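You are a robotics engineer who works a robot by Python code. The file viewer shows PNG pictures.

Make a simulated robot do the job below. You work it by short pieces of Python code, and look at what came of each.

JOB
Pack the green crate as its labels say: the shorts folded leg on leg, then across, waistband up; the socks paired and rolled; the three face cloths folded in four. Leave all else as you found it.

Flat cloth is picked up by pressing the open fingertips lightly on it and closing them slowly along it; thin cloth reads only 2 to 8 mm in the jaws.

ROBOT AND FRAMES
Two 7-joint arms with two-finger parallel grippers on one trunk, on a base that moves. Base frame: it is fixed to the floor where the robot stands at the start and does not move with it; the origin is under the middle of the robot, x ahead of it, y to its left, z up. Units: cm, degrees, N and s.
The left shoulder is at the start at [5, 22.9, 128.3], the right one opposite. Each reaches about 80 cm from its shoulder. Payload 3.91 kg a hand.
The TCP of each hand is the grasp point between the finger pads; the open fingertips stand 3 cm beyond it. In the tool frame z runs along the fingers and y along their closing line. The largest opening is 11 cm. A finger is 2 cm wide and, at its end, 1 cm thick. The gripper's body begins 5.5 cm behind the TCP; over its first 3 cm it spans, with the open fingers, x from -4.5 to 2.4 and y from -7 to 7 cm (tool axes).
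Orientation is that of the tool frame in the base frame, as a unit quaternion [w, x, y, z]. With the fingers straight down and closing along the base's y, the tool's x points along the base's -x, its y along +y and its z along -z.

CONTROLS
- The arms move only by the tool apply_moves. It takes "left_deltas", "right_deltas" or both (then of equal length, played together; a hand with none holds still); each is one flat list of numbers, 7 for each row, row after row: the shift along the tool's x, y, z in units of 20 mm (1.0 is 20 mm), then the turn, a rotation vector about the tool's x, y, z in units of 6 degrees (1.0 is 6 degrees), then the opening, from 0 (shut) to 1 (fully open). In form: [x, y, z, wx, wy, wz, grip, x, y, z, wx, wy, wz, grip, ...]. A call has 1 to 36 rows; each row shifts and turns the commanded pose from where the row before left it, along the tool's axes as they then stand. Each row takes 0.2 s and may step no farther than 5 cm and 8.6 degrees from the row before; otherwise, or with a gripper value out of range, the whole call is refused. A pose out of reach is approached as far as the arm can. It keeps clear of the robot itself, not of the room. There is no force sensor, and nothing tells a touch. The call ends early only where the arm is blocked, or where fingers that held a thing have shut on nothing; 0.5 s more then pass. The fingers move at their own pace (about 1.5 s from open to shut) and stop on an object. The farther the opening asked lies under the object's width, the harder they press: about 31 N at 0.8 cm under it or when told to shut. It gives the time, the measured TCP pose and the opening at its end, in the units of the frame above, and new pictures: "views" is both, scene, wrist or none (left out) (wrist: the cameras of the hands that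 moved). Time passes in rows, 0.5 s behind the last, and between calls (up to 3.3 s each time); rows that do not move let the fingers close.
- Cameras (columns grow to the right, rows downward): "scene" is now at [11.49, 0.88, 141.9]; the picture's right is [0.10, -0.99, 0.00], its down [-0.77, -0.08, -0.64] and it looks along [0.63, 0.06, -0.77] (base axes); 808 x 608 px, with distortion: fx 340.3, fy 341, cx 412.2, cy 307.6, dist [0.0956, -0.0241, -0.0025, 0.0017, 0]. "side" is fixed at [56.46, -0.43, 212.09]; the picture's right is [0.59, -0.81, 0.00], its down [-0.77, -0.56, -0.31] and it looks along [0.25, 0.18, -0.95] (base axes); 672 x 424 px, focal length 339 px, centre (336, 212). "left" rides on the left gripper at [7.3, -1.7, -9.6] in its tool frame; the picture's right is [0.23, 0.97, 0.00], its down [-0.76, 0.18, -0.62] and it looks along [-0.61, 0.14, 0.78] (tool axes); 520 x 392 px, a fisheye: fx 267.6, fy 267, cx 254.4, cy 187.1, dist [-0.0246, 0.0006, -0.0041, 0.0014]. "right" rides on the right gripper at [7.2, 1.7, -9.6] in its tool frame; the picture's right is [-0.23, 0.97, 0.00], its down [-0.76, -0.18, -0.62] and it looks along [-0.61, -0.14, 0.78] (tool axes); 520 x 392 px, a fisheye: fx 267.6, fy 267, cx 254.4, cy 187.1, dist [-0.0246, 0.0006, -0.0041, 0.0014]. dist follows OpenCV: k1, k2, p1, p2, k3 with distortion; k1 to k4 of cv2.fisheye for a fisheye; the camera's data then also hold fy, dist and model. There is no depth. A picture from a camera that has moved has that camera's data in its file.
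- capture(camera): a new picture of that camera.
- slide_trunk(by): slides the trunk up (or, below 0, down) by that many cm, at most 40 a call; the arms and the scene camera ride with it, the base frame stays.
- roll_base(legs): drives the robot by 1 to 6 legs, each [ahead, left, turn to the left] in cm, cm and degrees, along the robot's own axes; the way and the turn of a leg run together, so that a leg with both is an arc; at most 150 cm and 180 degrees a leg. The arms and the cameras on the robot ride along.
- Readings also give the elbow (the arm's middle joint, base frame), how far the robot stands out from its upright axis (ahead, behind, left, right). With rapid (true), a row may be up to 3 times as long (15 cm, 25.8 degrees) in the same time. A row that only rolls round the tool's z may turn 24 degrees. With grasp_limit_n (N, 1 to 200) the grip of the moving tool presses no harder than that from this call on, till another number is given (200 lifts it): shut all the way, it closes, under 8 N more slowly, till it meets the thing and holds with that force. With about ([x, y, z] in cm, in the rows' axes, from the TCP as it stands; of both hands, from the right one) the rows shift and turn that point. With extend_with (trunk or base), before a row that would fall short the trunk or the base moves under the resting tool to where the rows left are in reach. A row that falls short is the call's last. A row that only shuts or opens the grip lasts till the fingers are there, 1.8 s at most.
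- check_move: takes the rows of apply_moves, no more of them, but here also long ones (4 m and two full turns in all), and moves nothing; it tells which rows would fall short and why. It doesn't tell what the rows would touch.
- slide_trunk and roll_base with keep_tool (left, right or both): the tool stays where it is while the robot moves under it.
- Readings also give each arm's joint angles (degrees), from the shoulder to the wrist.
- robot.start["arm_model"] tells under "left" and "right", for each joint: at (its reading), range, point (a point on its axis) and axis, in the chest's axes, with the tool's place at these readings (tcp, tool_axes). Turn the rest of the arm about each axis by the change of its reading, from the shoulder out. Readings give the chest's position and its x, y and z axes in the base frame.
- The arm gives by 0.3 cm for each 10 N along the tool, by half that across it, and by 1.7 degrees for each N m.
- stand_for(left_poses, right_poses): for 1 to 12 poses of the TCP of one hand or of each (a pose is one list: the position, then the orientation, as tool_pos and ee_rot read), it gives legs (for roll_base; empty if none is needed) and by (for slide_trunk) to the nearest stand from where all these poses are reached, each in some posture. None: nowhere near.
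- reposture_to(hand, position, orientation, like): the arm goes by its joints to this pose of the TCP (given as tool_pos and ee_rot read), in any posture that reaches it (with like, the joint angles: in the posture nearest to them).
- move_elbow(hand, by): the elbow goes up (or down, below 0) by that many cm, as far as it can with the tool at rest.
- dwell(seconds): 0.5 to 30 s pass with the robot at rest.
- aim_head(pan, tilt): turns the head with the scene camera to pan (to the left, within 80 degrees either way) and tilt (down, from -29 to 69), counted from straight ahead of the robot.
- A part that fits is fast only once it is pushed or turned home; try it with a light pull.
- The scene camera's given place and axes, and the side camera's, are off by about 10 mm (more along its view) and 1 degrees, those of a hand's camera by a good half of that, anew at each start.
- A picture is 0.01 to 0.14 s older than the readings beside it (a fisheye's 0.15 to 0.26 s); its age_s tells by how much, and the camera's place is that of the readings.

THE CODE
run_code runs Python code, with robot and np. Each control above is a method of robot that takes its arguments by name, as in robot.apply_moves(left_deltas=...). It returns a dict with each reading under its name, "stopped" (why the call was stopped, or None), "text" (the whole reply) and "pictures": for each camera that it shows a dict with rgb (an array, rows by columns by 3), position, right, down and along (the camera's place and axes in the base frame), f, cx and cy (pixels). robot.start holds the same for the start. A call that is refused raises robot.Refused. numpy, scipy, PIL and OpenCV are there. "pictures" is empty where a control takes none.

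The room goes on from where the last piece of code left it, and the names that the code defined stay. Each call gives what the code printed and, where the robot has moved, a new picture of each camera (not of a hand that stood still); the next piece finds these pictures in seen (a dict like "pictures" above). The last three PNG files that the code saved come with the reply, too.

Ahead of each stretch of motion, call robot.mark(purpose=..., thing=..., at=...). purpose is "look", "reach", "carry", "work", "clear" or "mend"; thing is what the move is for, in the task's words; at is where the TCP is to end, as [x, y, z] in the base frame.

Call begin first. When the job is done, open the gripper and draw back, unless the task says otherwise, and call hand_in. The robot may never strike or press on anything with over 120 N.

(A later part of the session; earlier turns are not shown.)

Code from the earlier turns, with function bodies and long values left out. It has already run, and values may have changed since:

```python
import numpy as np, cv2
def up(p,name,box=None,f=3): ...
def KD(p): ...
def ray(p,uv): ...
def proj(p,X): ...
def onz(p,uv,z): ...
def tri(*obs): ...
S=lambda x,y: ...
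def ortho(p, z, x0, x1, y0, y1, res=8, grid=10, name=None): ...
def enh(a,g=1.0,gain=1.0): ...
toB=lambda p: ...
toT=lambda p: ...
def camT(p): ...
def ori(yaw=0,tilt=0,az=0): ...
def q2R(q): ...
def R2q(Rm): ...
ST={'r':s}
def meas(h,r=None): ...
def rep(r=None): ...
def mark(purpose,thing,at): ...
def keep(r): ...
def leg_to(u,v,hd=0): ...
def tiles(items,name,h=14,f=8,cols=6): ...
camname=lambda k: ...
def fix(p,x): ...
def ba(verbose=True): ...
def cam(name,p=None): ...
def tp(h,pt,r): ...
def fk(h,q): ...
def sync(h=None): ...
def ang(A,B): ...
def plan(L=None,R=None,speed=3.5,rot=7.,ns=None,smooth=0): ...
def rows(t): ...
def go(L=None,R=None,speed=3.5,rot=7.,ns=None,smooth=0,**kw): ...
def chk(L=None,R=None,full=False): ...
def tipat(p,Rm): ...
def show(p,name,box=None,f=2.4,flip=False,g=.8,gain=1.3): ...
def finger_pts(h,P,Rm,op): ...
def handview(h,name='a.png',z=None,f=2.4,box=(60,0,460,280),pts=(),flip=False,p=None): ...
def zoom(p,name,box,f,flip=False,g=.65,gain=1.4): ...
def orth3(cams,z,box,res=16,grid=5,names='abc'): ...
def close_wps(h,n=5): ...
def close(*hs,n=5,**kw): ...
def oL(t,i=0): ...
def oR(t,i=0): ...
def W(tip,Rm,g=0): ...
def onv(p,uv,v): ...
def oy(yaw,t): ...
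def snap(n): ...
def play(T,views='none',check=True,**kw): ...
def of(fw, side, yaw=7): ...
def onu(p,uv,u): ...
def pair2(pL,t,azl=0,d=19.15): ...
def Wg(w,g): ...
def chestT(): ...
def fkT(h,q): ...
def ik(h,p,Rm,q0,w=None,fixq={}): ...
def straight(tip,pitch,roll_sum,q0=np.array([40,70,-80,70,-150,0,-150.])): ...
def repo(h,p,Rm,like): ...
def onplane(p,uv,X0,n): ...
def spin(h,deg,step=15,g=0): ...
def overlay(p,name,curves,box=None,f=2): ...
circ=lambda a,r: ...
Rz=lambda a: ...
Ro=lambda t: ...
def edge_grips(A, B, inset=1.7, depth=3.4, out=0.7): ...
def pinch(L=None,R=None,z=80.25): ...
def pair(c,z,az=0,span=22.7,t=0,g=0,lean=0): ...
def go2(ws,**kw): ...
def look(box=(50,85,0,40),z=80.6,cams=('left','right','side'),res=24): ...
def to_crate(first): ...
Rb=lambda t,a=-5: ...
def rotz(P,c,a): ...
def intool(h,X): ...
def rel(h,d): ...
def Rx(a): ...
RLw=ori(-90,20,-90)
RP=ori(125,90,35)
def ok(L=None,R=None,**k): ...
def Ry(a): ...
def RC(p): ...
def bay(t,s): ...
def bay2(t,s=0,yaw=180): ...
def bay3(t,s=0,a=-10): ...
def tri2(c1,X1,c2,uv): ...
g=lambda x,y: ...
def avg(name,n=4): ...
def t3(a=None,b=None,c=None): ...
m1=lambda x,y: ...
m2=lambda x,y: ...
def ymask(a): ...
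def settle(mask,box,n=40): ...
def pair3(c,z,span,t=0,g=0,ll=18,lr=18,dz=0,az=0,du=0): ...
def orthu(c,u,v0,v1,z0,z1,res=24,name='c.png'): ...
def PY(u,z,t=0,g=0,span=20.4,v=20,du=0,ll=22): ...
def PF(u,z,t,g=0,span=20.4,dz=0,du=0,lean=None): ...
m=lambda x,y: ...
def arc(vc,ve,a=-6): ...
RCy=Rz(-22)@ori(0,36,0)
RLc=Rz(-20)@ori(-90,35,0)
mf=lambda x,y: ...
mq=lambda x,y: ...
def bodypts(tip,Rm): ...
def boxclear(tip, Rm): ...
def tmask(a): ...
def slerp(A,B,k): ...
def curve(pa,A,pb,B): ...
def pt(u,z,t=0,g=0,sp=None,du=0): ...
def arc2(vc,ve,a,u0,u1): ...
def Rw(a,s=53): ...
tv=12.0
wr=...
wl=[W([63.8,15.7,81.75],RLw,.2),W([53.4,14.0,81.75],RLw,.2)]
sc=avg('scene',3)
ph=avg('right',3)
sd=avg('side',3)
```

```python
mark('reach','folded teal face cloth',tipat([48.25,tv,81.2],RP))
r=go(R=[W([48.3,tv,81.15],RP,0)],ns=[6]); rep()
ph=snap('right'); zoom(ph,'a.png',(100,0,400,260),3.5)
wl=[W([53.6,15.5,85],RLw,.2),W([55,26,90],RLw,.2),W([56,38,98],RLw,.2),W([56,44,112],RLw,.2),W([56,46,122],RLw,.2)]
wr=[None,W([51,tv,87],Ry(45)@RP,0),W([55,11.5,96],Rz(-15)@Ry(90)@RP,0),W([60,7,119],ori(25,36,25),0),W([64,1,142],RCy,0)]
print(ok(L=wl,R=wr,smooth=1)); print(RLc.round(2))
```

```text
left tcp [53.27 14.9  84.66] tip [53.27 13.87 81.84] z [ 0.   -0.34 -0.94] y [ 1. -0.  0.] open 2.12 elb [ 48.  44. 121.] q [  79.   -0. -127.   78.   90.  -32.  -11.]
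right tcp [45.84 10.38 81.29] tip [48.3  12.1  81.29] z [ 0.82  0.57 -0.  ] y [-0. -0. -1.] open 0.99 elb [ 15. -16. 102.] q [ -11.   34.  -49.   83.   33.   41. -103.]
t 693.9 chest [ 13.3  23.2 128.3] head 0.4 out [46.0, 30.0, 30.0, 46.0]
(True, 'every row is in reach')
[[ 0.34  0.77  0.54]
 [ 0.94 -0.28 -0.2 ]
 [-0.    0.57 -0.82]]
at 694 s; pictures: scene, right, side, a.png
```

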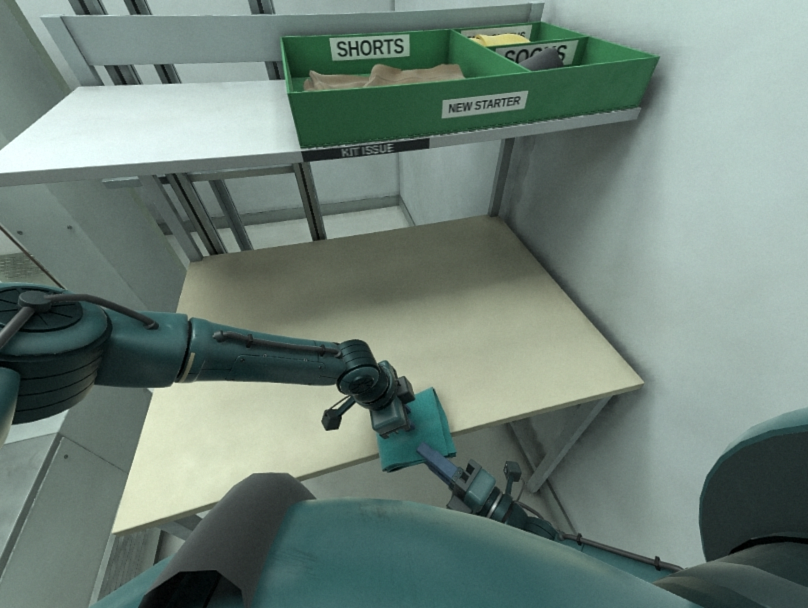

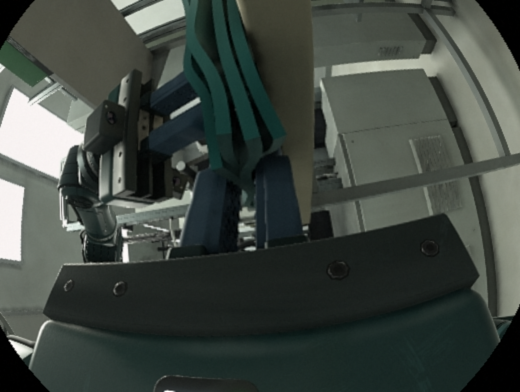

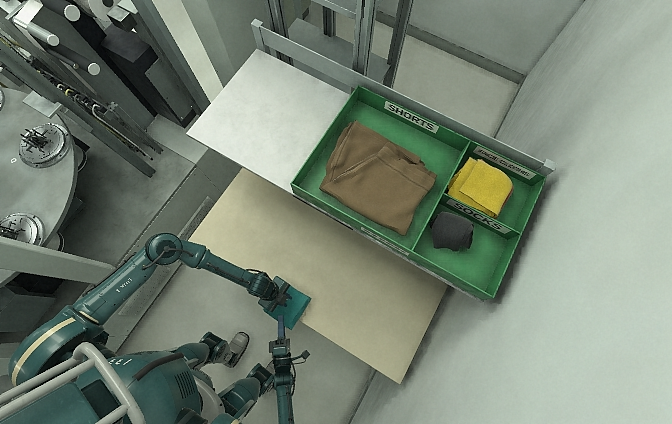

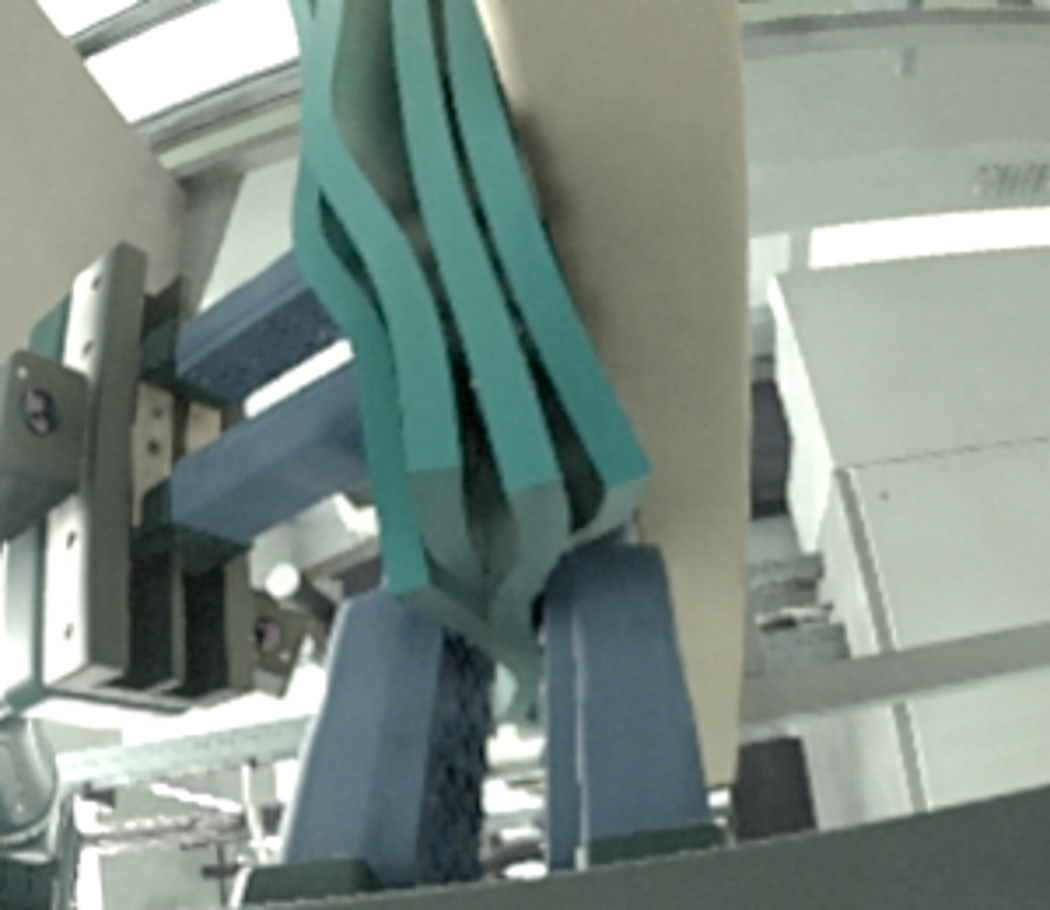

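```python
wl=[W([53.6,16,85.5],RLw,.2),W([55,28,90],RLw,.25),W([56,42,94],RLw,.3)]
wr=[W([48.3,tv,82],RP,0),W([51,tv,87],Ry(45)@RP,0),W([55,11.5,96],Rz(-15)@Ry(90)@RP,0),W([60,7,119],ori(25,36,25),0),W([64,1,142],RCy,0)]
print(ok(L=wl,R=wr,smooth=1))
mark('carry','folded teal face cloth',wr[-1][0])
r=go(L=wl,R=wr,smooth=1,speed=3.2); rep()
sc=avg('scene',2); ph=avg('right',2); sd=avg('side',2)
zoom(ph,'a.png',(100,0,400,260),3.5)
```

```text
(True, 'every row is in reach')
left tcp [55.95 42.86 96.88] tip [55.94 41.84 94.06] z [-0.   -0.34 -0.94] y [ 1. -0. -0.] open 3.13 elb [ 39.  69. 130.] q [  97.   51. -124.  105.  103.  -46.  -47.]
right tcp [ 62.38   1.84 144.56] tip [ 64.01   1.19 142.13] z [ 0.54 -0.22 -0.81] y [0.38 0.93 0.  ] open 0.99 elb [ 40. -16. 144.] q [ 125.   36.  -78.   88.   82. -113.   69.]
t 700.7 chest [ 13.3  23.2 128.4] head 0.4 out [52.0, 30.0, 53.0, 46.0]
at 701 s; pictures: scene, right, left, side, a.png
```

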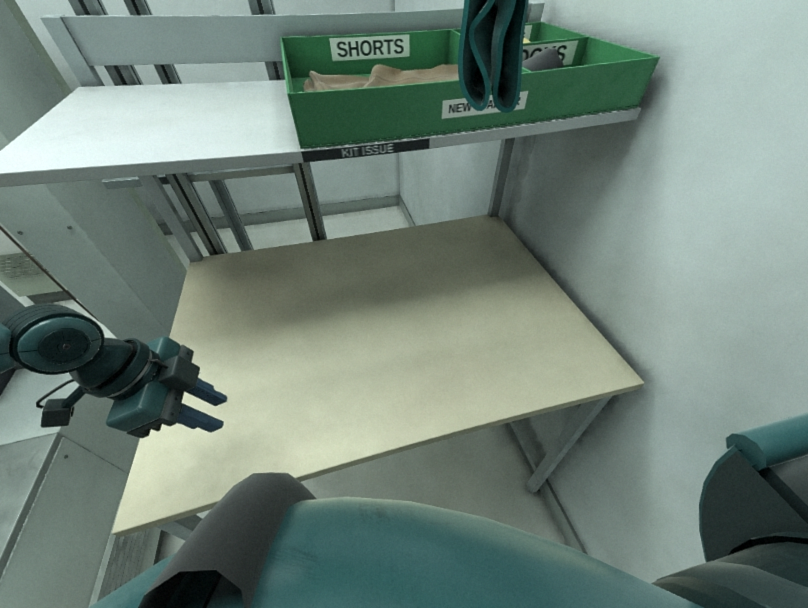

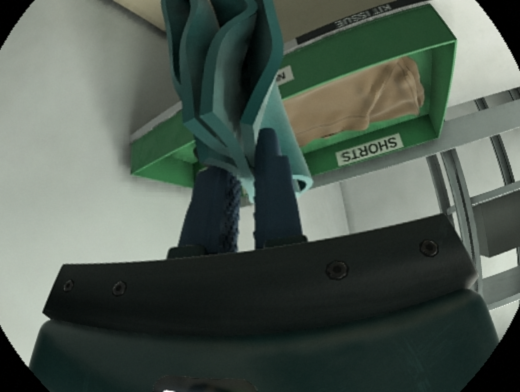

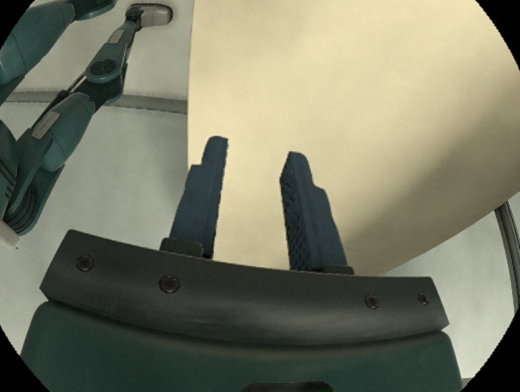

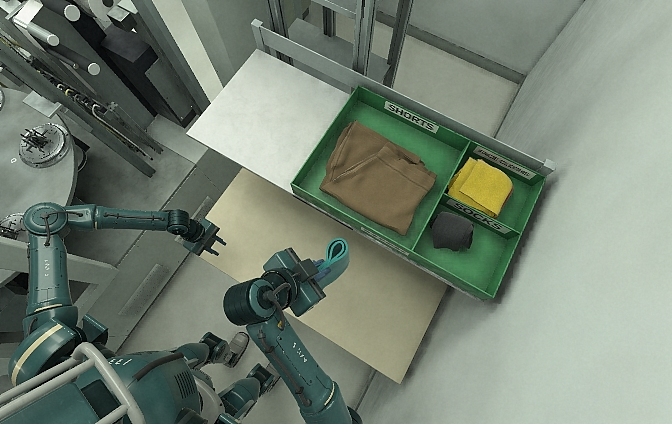

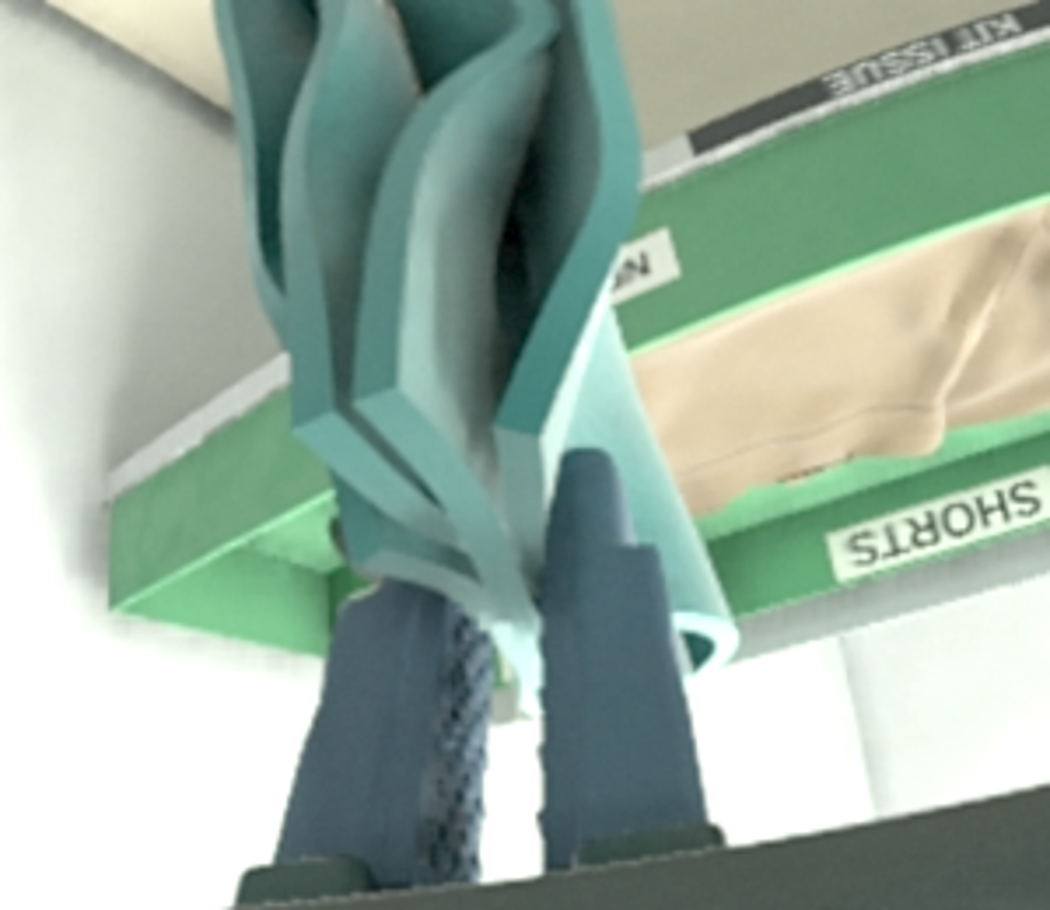

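```python
print(onu(sc,[[492,112]],59) if 'onu' in globals() else '')
leg=leg_to(26.5,11.2,22); print(leg)
mark('carry','folded teal face cloth',[80,10,144.5])
r=keep(robot.roll_base(legs=[leg])); sync(); rep()
sc=avg('scene',3); ph=avg('right',3); sd=avg('side',4)
md=zoom(sd,'a.png',(425,130,555,260),8,g=.75,gain=1.25)
ms=zoom(sc,'b.png',(600,30,808,150),6,g=.75,gain=1.25)
```

```text
[ 59.     2.23 131.42]
[10.664250853429483, -14.450103762132594, 21.599999999999998]
left tcp [58.69 45.01 96.86] tip [59.06 44.05 94.04] z [ 0.12 -0.32 -0.94] y [ 0.93  0.37 -0.  ] open 3.13 elb [ 33.  63. 130.] q [  96.   51. -124.  105.  103.  -46.  -47.]
right tcp [ 79.9    9.23 144.52] tip [ 81.66   9.22 142.09] z [ 0.59 -0.   -0.81] y [0.01 1.   0.  ] open 0.99 elb [ 65. -16. 144.] q [ 125.   36.  -78.   89.   82. -113.   69.]
t 703.6 chest [ 26.4  11.  128.3] head 21.9 out [52.0, 30.0, 53.0, 46.0]
at 705 s; pictures: scene, right, left, side, a.png, b.png
```

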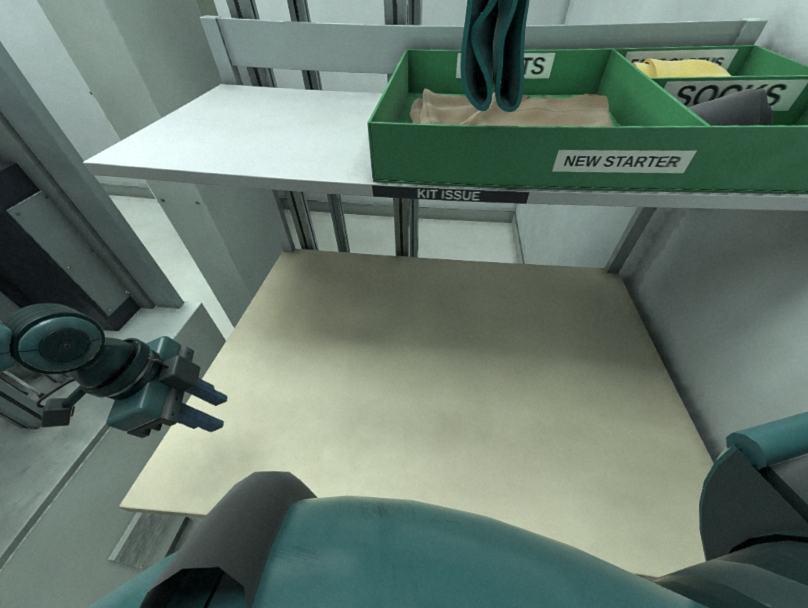

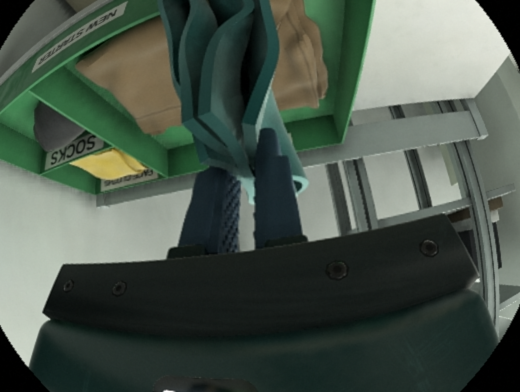

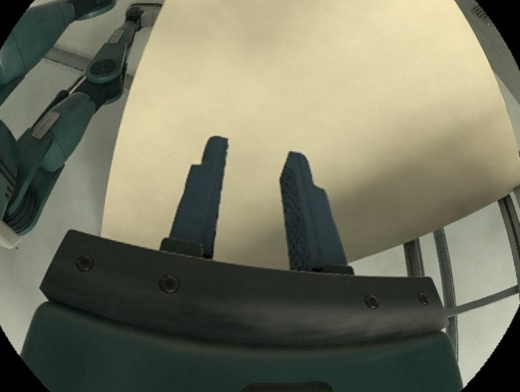

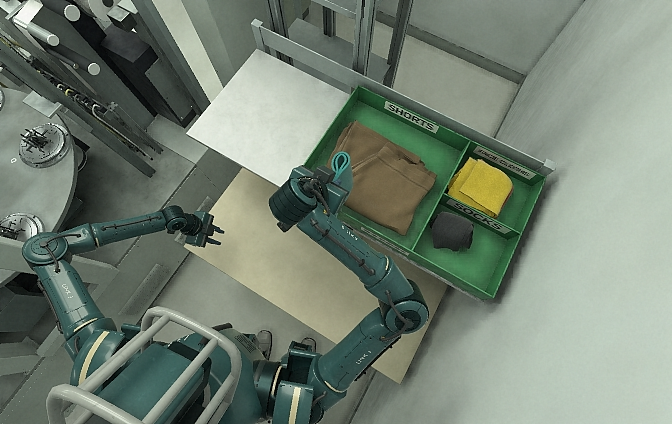

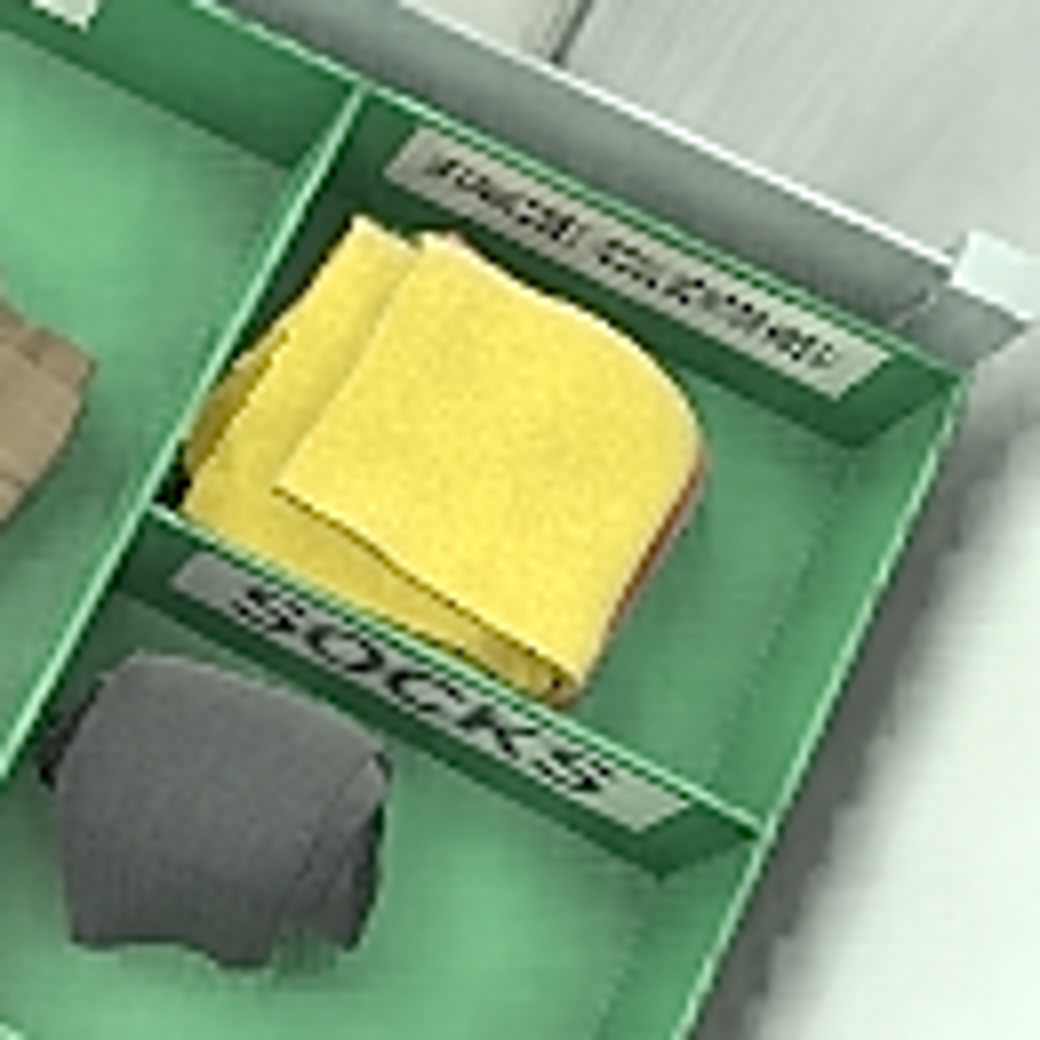

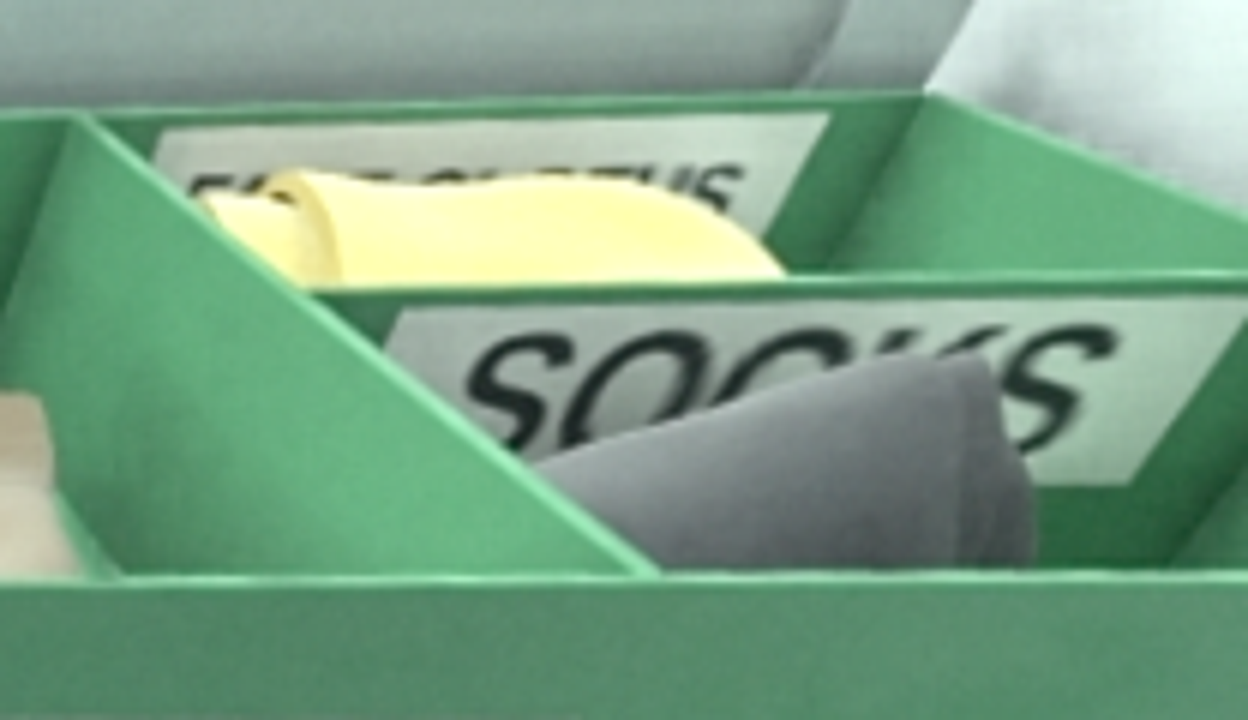

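```python
path=[((93,-1,142),36,8),((102.5,-13,141.3),36,22),((105.8,-21,140),36,33),((106,-24.5,138.8),36,38),((106,-25.8,136.9),36,43),((106,-25.2,134.6),36,45),((106,-23,131.8),36,45),((106,-20.3,129.6),36,45),((106,-19,129.4),36,45)]
wr=[W(p,bay(t,s),0) for p,t,s in path]
print(ok(R=wr,smooth=1))
q=np.array(ST['r']['right_joint angles'])
for w in wr: s=ik('right',w[0],w[1],q); q=s[0]; print(s)
Rm=bay(36,45); tp=np.array([106,-19,129.4]); print(np.round(bodypts(tp,Rm),1).tolist(),(tp+Rm@[7.2,1.7,-12.6]).round(1))
orth3([sd],127,(94,120,-40,-8),res=30,grid=2,names='a')
md=zoom(sd,'b.png',(305,130,375,200),12,g=.75,gain=1.25)
```

```text
(True, 'every row is in reach')
(array([ 125.,   41.,  -85.,   71.,   73., -105.,   40.]), np.float64(0.0), np.float64(0.0), array([ 65., -18., 142.]))
(array([124.,  38., -94.,  44.,  63., -94.,  11.]), np.float64(0.0), np.float64(0.0), array([ 66., -17., 142.]))
(array([121.,  38., -99.,  33.,  58., -84.,  -2.]), np.float64(0.0), np.float64(0.0), array([ 67., -17., 141.]))
(array([ 121.,   43., -101.,   38.,   55.,  -82.,   -4.]), np.float64(0.0), np.float64(0.0), array([ 66., -19., 140.]))
(array([ 120.,   47., -103.,   45.,   52.,  -82.,   -1.]), np.float64(0.0), np.float64(0.0), array([ 66., -21., 139.]))
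(array([ 118.,   49., -104.,   51.,   50.,  -82.,    3.]), np.float64(0.0), np.float64(0.0), array([ 66., -22., 138.]))
(array([ 115.,   50., -105.,   55.,   49.,  -83.,    9.]), np.float64(0.0), np.float64(0.0), array([ 66., -22., 137.]))
(array([ 113.,   49., -105.,   58.,   49.,  -84.,   13.]), np.float64(0.0), np.float64(0.0), array([ 67., -21., 137.]))
(array([ 113.,   47., -105.,   58.,   49.,  -85.,   15.]), np.float64(0.0), np.float64(0.0), array([ 67., -20., 137.]))
[[103.0, -18.0, 140.3], [100.1, -15.2, 143.1], [103.0, -8.1, 130.4], [100.1, -5.3, 133.2], [99.0, -20.1, 138.2], [96.0, -17.3, 141.0], [99.0, -10.2, 128.3], [96.0, -7.4, 131.1], [104.7, -13.6, 137.6], [102.4, -11.4, 139.9], [104.7, -10.8, 134.8], [102.4, -8.5, 137.0]] [ 92.8 -13.6 132.4]
at 705 s; pictures: scene, side, a.png, b.png
```

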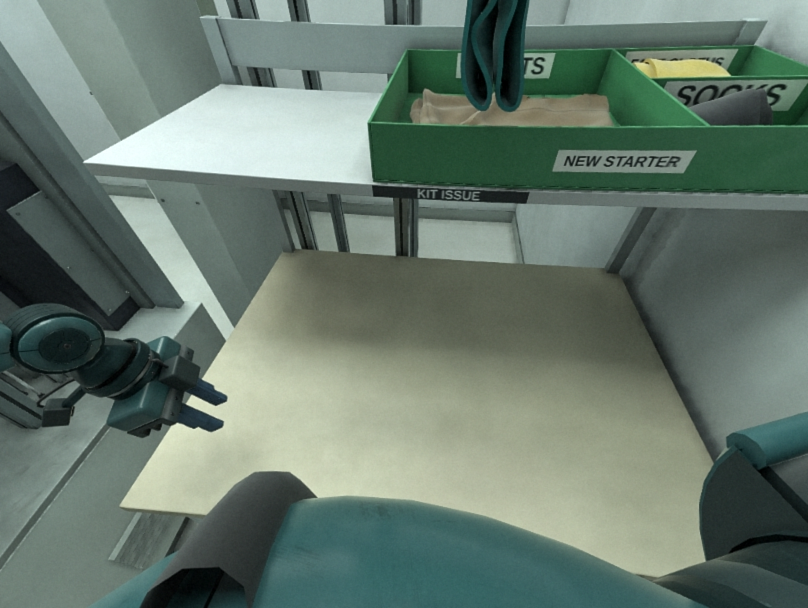

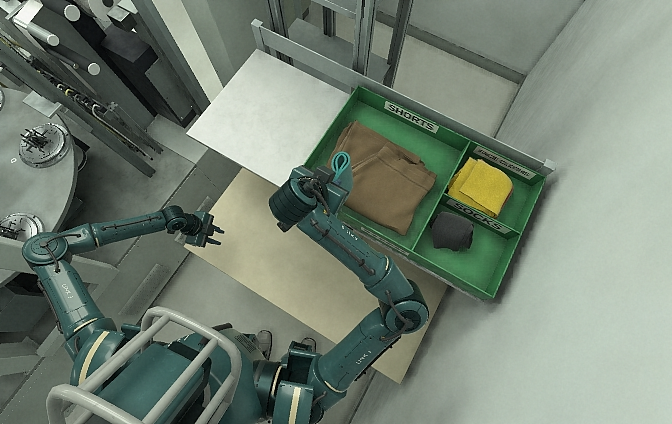

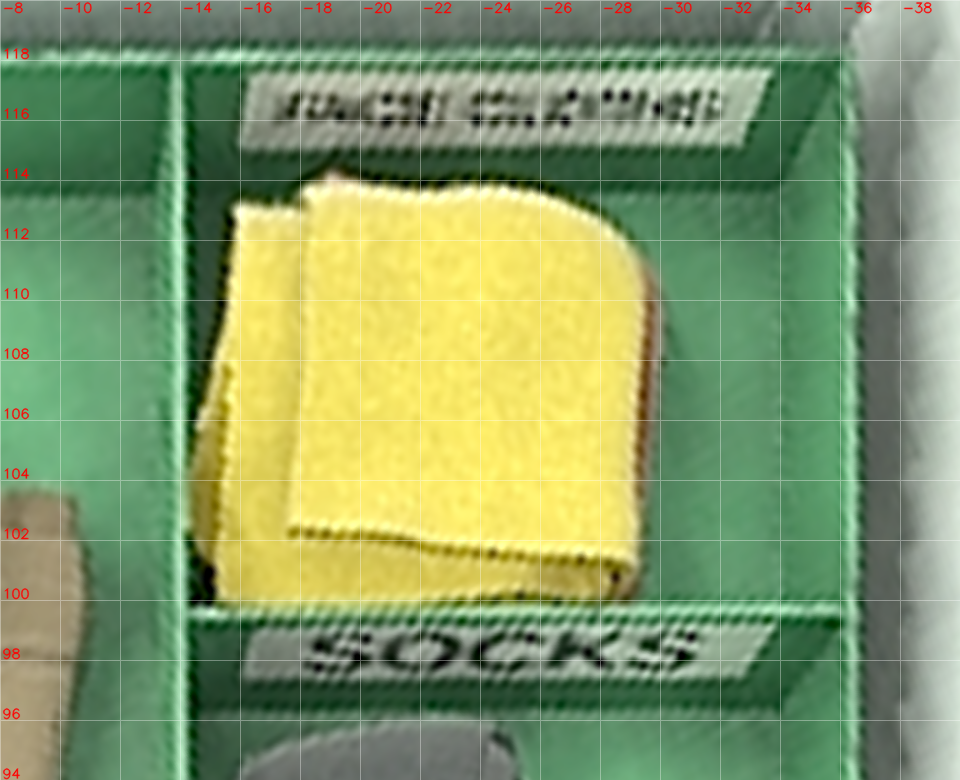

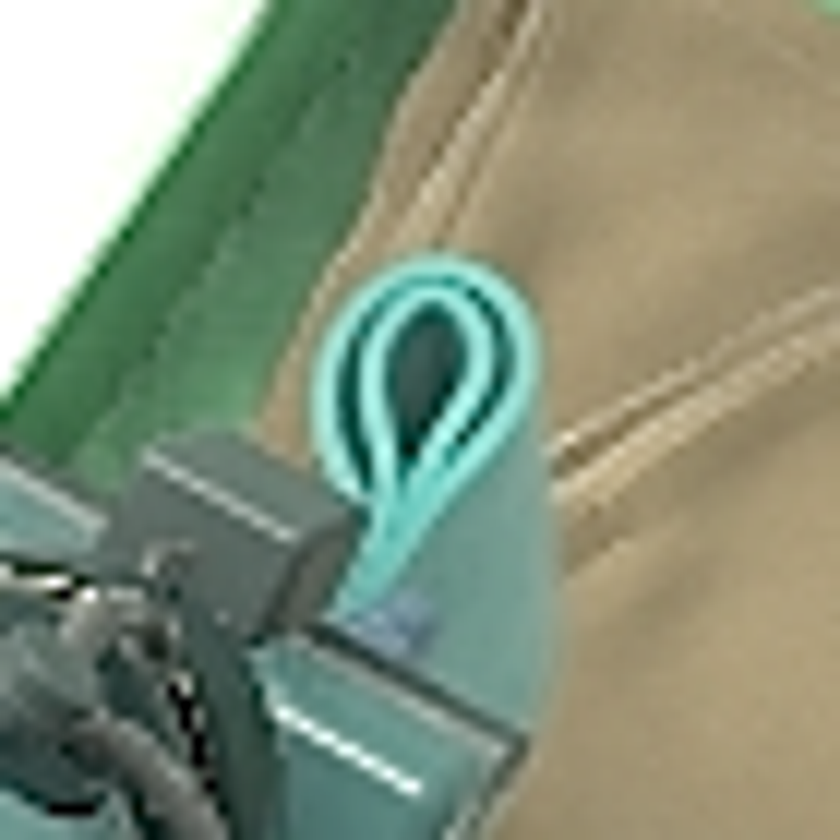

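```python
path=[((93,-1,142),36,10),((102.5,-12.5,141.3),36,25),((105.8,-20,140),36,36),((106.2,-22.5,138.6),36,42)]
wr=[W(p,bay(t,s),0) for p,t,s in path]
mark('carry','folded teal face cloth',tipat([106.2,-19.2,129.4],bay(36,45)))
r=go(R=wr,smooth=2,speed=[3.2,3,2.4,1.6]); rep()
for i in range(8): snap('side')
sc=avg('scene',2); ph=avg('right',2); sd=avg('side',3)
md=zoom(sd,'a.png',(425,120,555,250),8,g=.75,gain=1.25)
ms=zoom(sc,'b.png',(600,0,808,120),6,g=.7,gain=1.3)
mh=zoom(ph,'c.png',(0,0,420,270),2.8,g=.65,gain=1.4)
```

```text
left tcp [58.68 45.01 96.87] tip [59.05 44.05 94.05] z [ 0.12 -0.32 -0.94] y [ 0.93  0.37 -0.  ] open 3.13 elb [ 33.  63. 130.] q [  97.   51. -124.  105.  103.  -46.  -47.]
right tcp [104.39 -20.93 140.36] tip [106.15 -22.55 138.56] z [ 0.59 -0.54 -0.6 ] y [-0.    0.74 -0.67] open 0.99 elb [ 66. -18. 141.] q [ 122.   41. -108.   40.   57.  -82.   -0.]
t 708.2 chest [ 26.3  11.  128.3] head 21.9 out [63.0, 30.0, 53.0, 62.0]
at 709 s; pictures: scene, right, side, a.png, b.png, c.png
```

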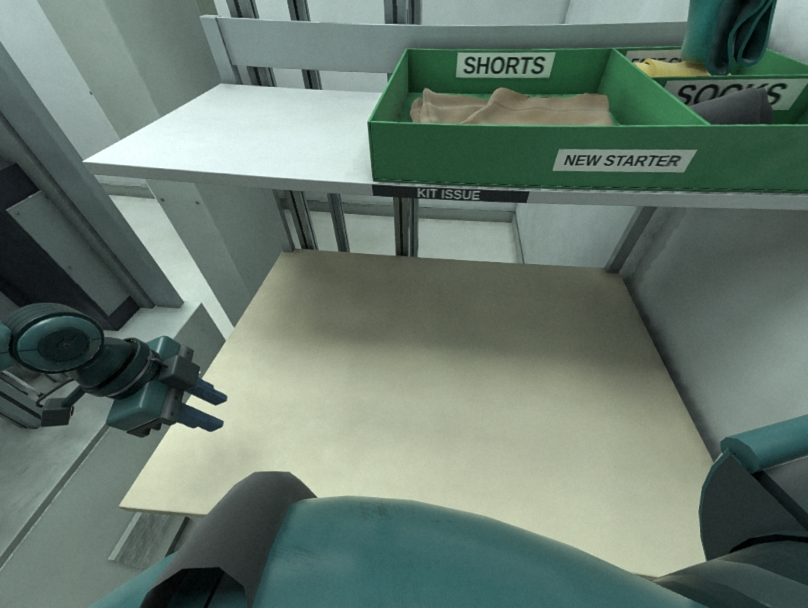

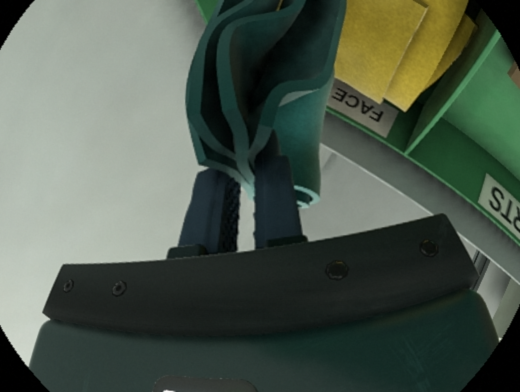

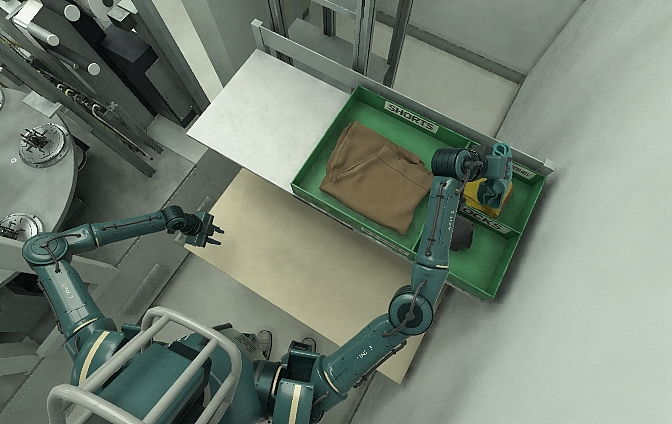

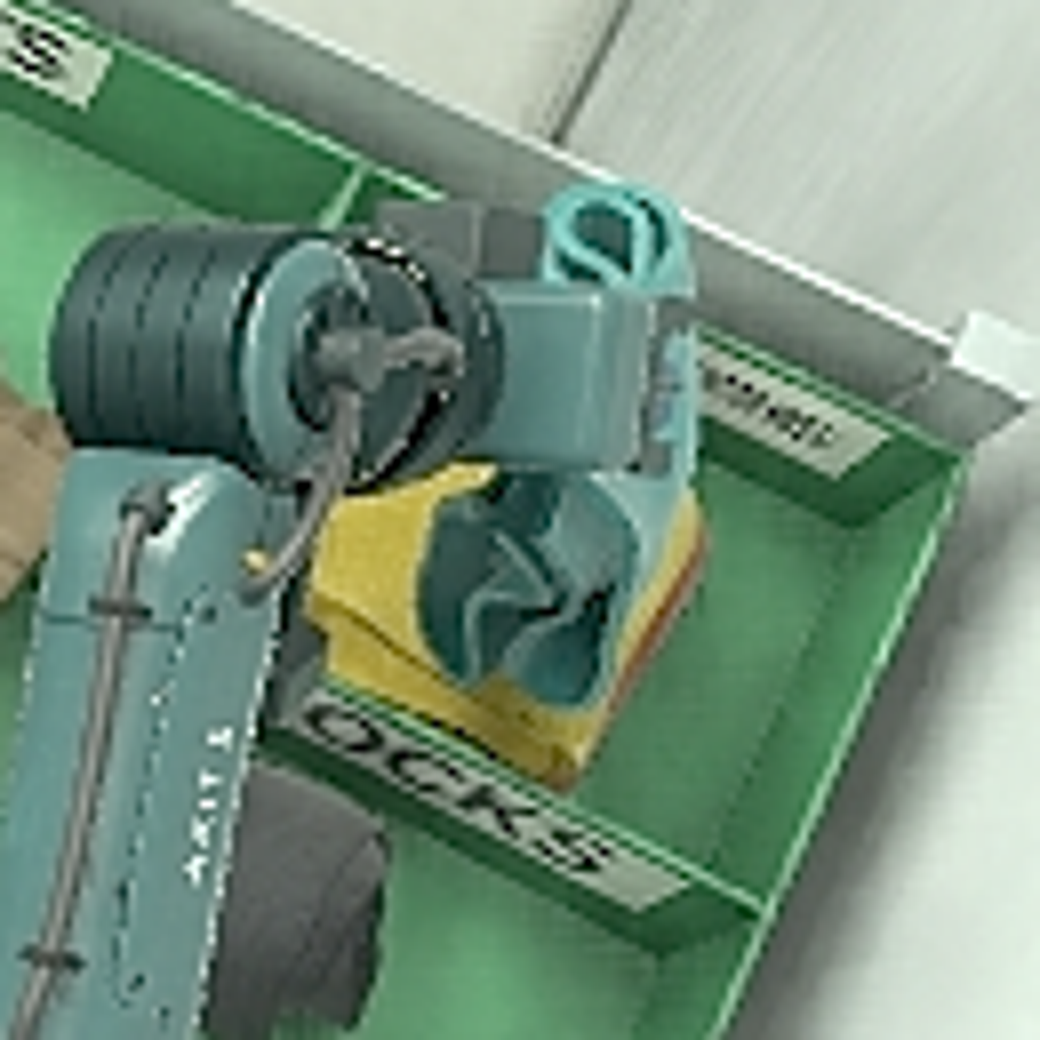

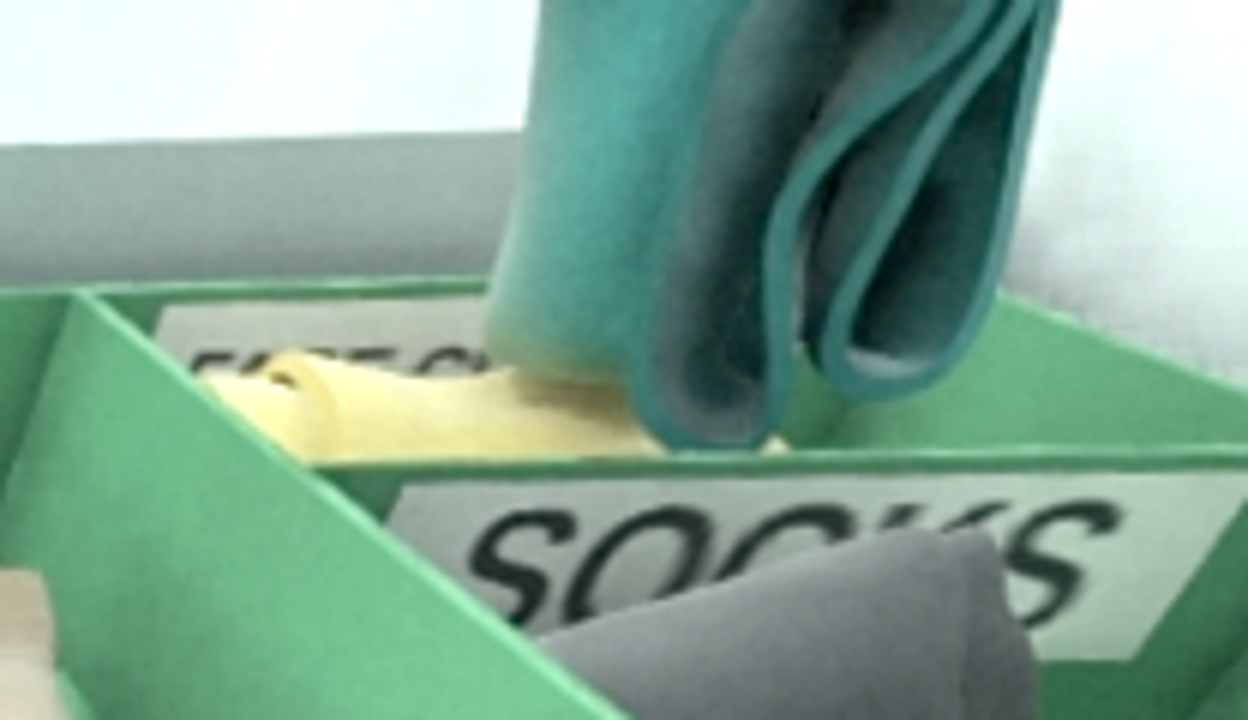

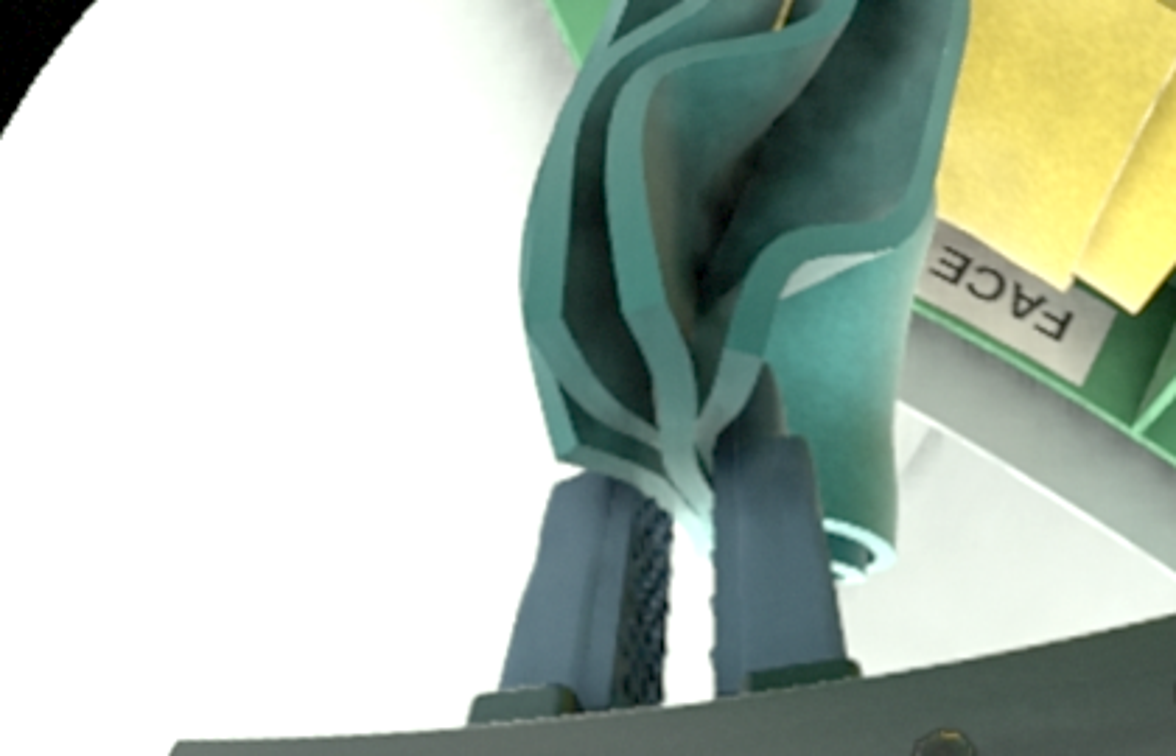

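```python
print(tri((sc,ms(715,455)),(sd,md(462,680))))
print(tri((sc,ms(880,392)),(sd,md(560,700))))
for px in((715,455),(640,380),(790,380),(880,392),(1000,250)): print(onu(sc,[ms(*px)],100.8).round(1))
for px in((490,340),(560,378)): print(onu(sc,[ms(*px)],111).round(1))
print(onz(sd,[md(615,230)],141).round(1))
```

```text
(array([101.31, -24.22, 128.29]), [array([1.5, 0.3]), array([-0.4, -0.6])])
(array([101.69, -27.04, 129.37]), [array([1. , 0.2]), array([-0.3, -0.4])])
[100.8 -23.7 128.4]
[100.8 -21.3 129.9]
[100.8 -24.4 129.8]
[100.8 -26.4 129.6]
[100.8 -27.1 132.1]
[111.  -22.5 128.7]
[111.  -24.7 127.8]
[109.7 -19.9 141. ]
at 709 s; pictures: none, as the robot has not moved
```

```python
path=[((105.9,-26.2,138.5),36,43),((105.9,-27.9,136.9),36,45),((105.9,-27.0,134.6),36,46),((105.9,-24.2,131.9),36,47),((105.9,-20.6,129.9),36,47)]
wr=[W(p,bay(t,s),0) for p,t,s in path]
print(ok(R=wr,smooth=1))
r=go(R=wr,smooth=1,speed=1.4); rep()
sc=avg('scene',3); ph=avg('right',3); sd=avg('side',3)
orth3([sd],129.5,(94,120,-40,-8),res=30,grid=2,names='a')
ms=zoom(sc,'b.png',(600,0,808,120),6,g=.7,gain=1.3)
mh=zoom(ph,'c.png',(0,0,420,270),2.8,g=.65,gain=1.4)
```

```text
(True, 'every row is in reach')
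left tcp [58.67 45.   96.87] tip [59.04 44.04 94.05] z [ 0.12 -0.32 -0.94] y [ 0.93  0.37 -0.  ] open 3.13 elb [ 33.  63. 130.] q [  97.   51. -124.  105.  103.  -46.  -47.]
right tcp [104.1  -18.72 131.54] tip [105.86 -20.5  129.89] z [ 0.59 -0.59 -0.55] y [ 0.01  0.68 -0.73] open 0.99 elb [ 66. -21. 138.] q [ 116.   48. -112.   59.   51.  -83.   15.]
t 712.0 chest [ 26.3  11.  128.3] head 21.9 out [64.0, 30.0, 53.0, 60.0]
at 712 s; pictures: scene, right, side, a.png, b.png, c.png
```

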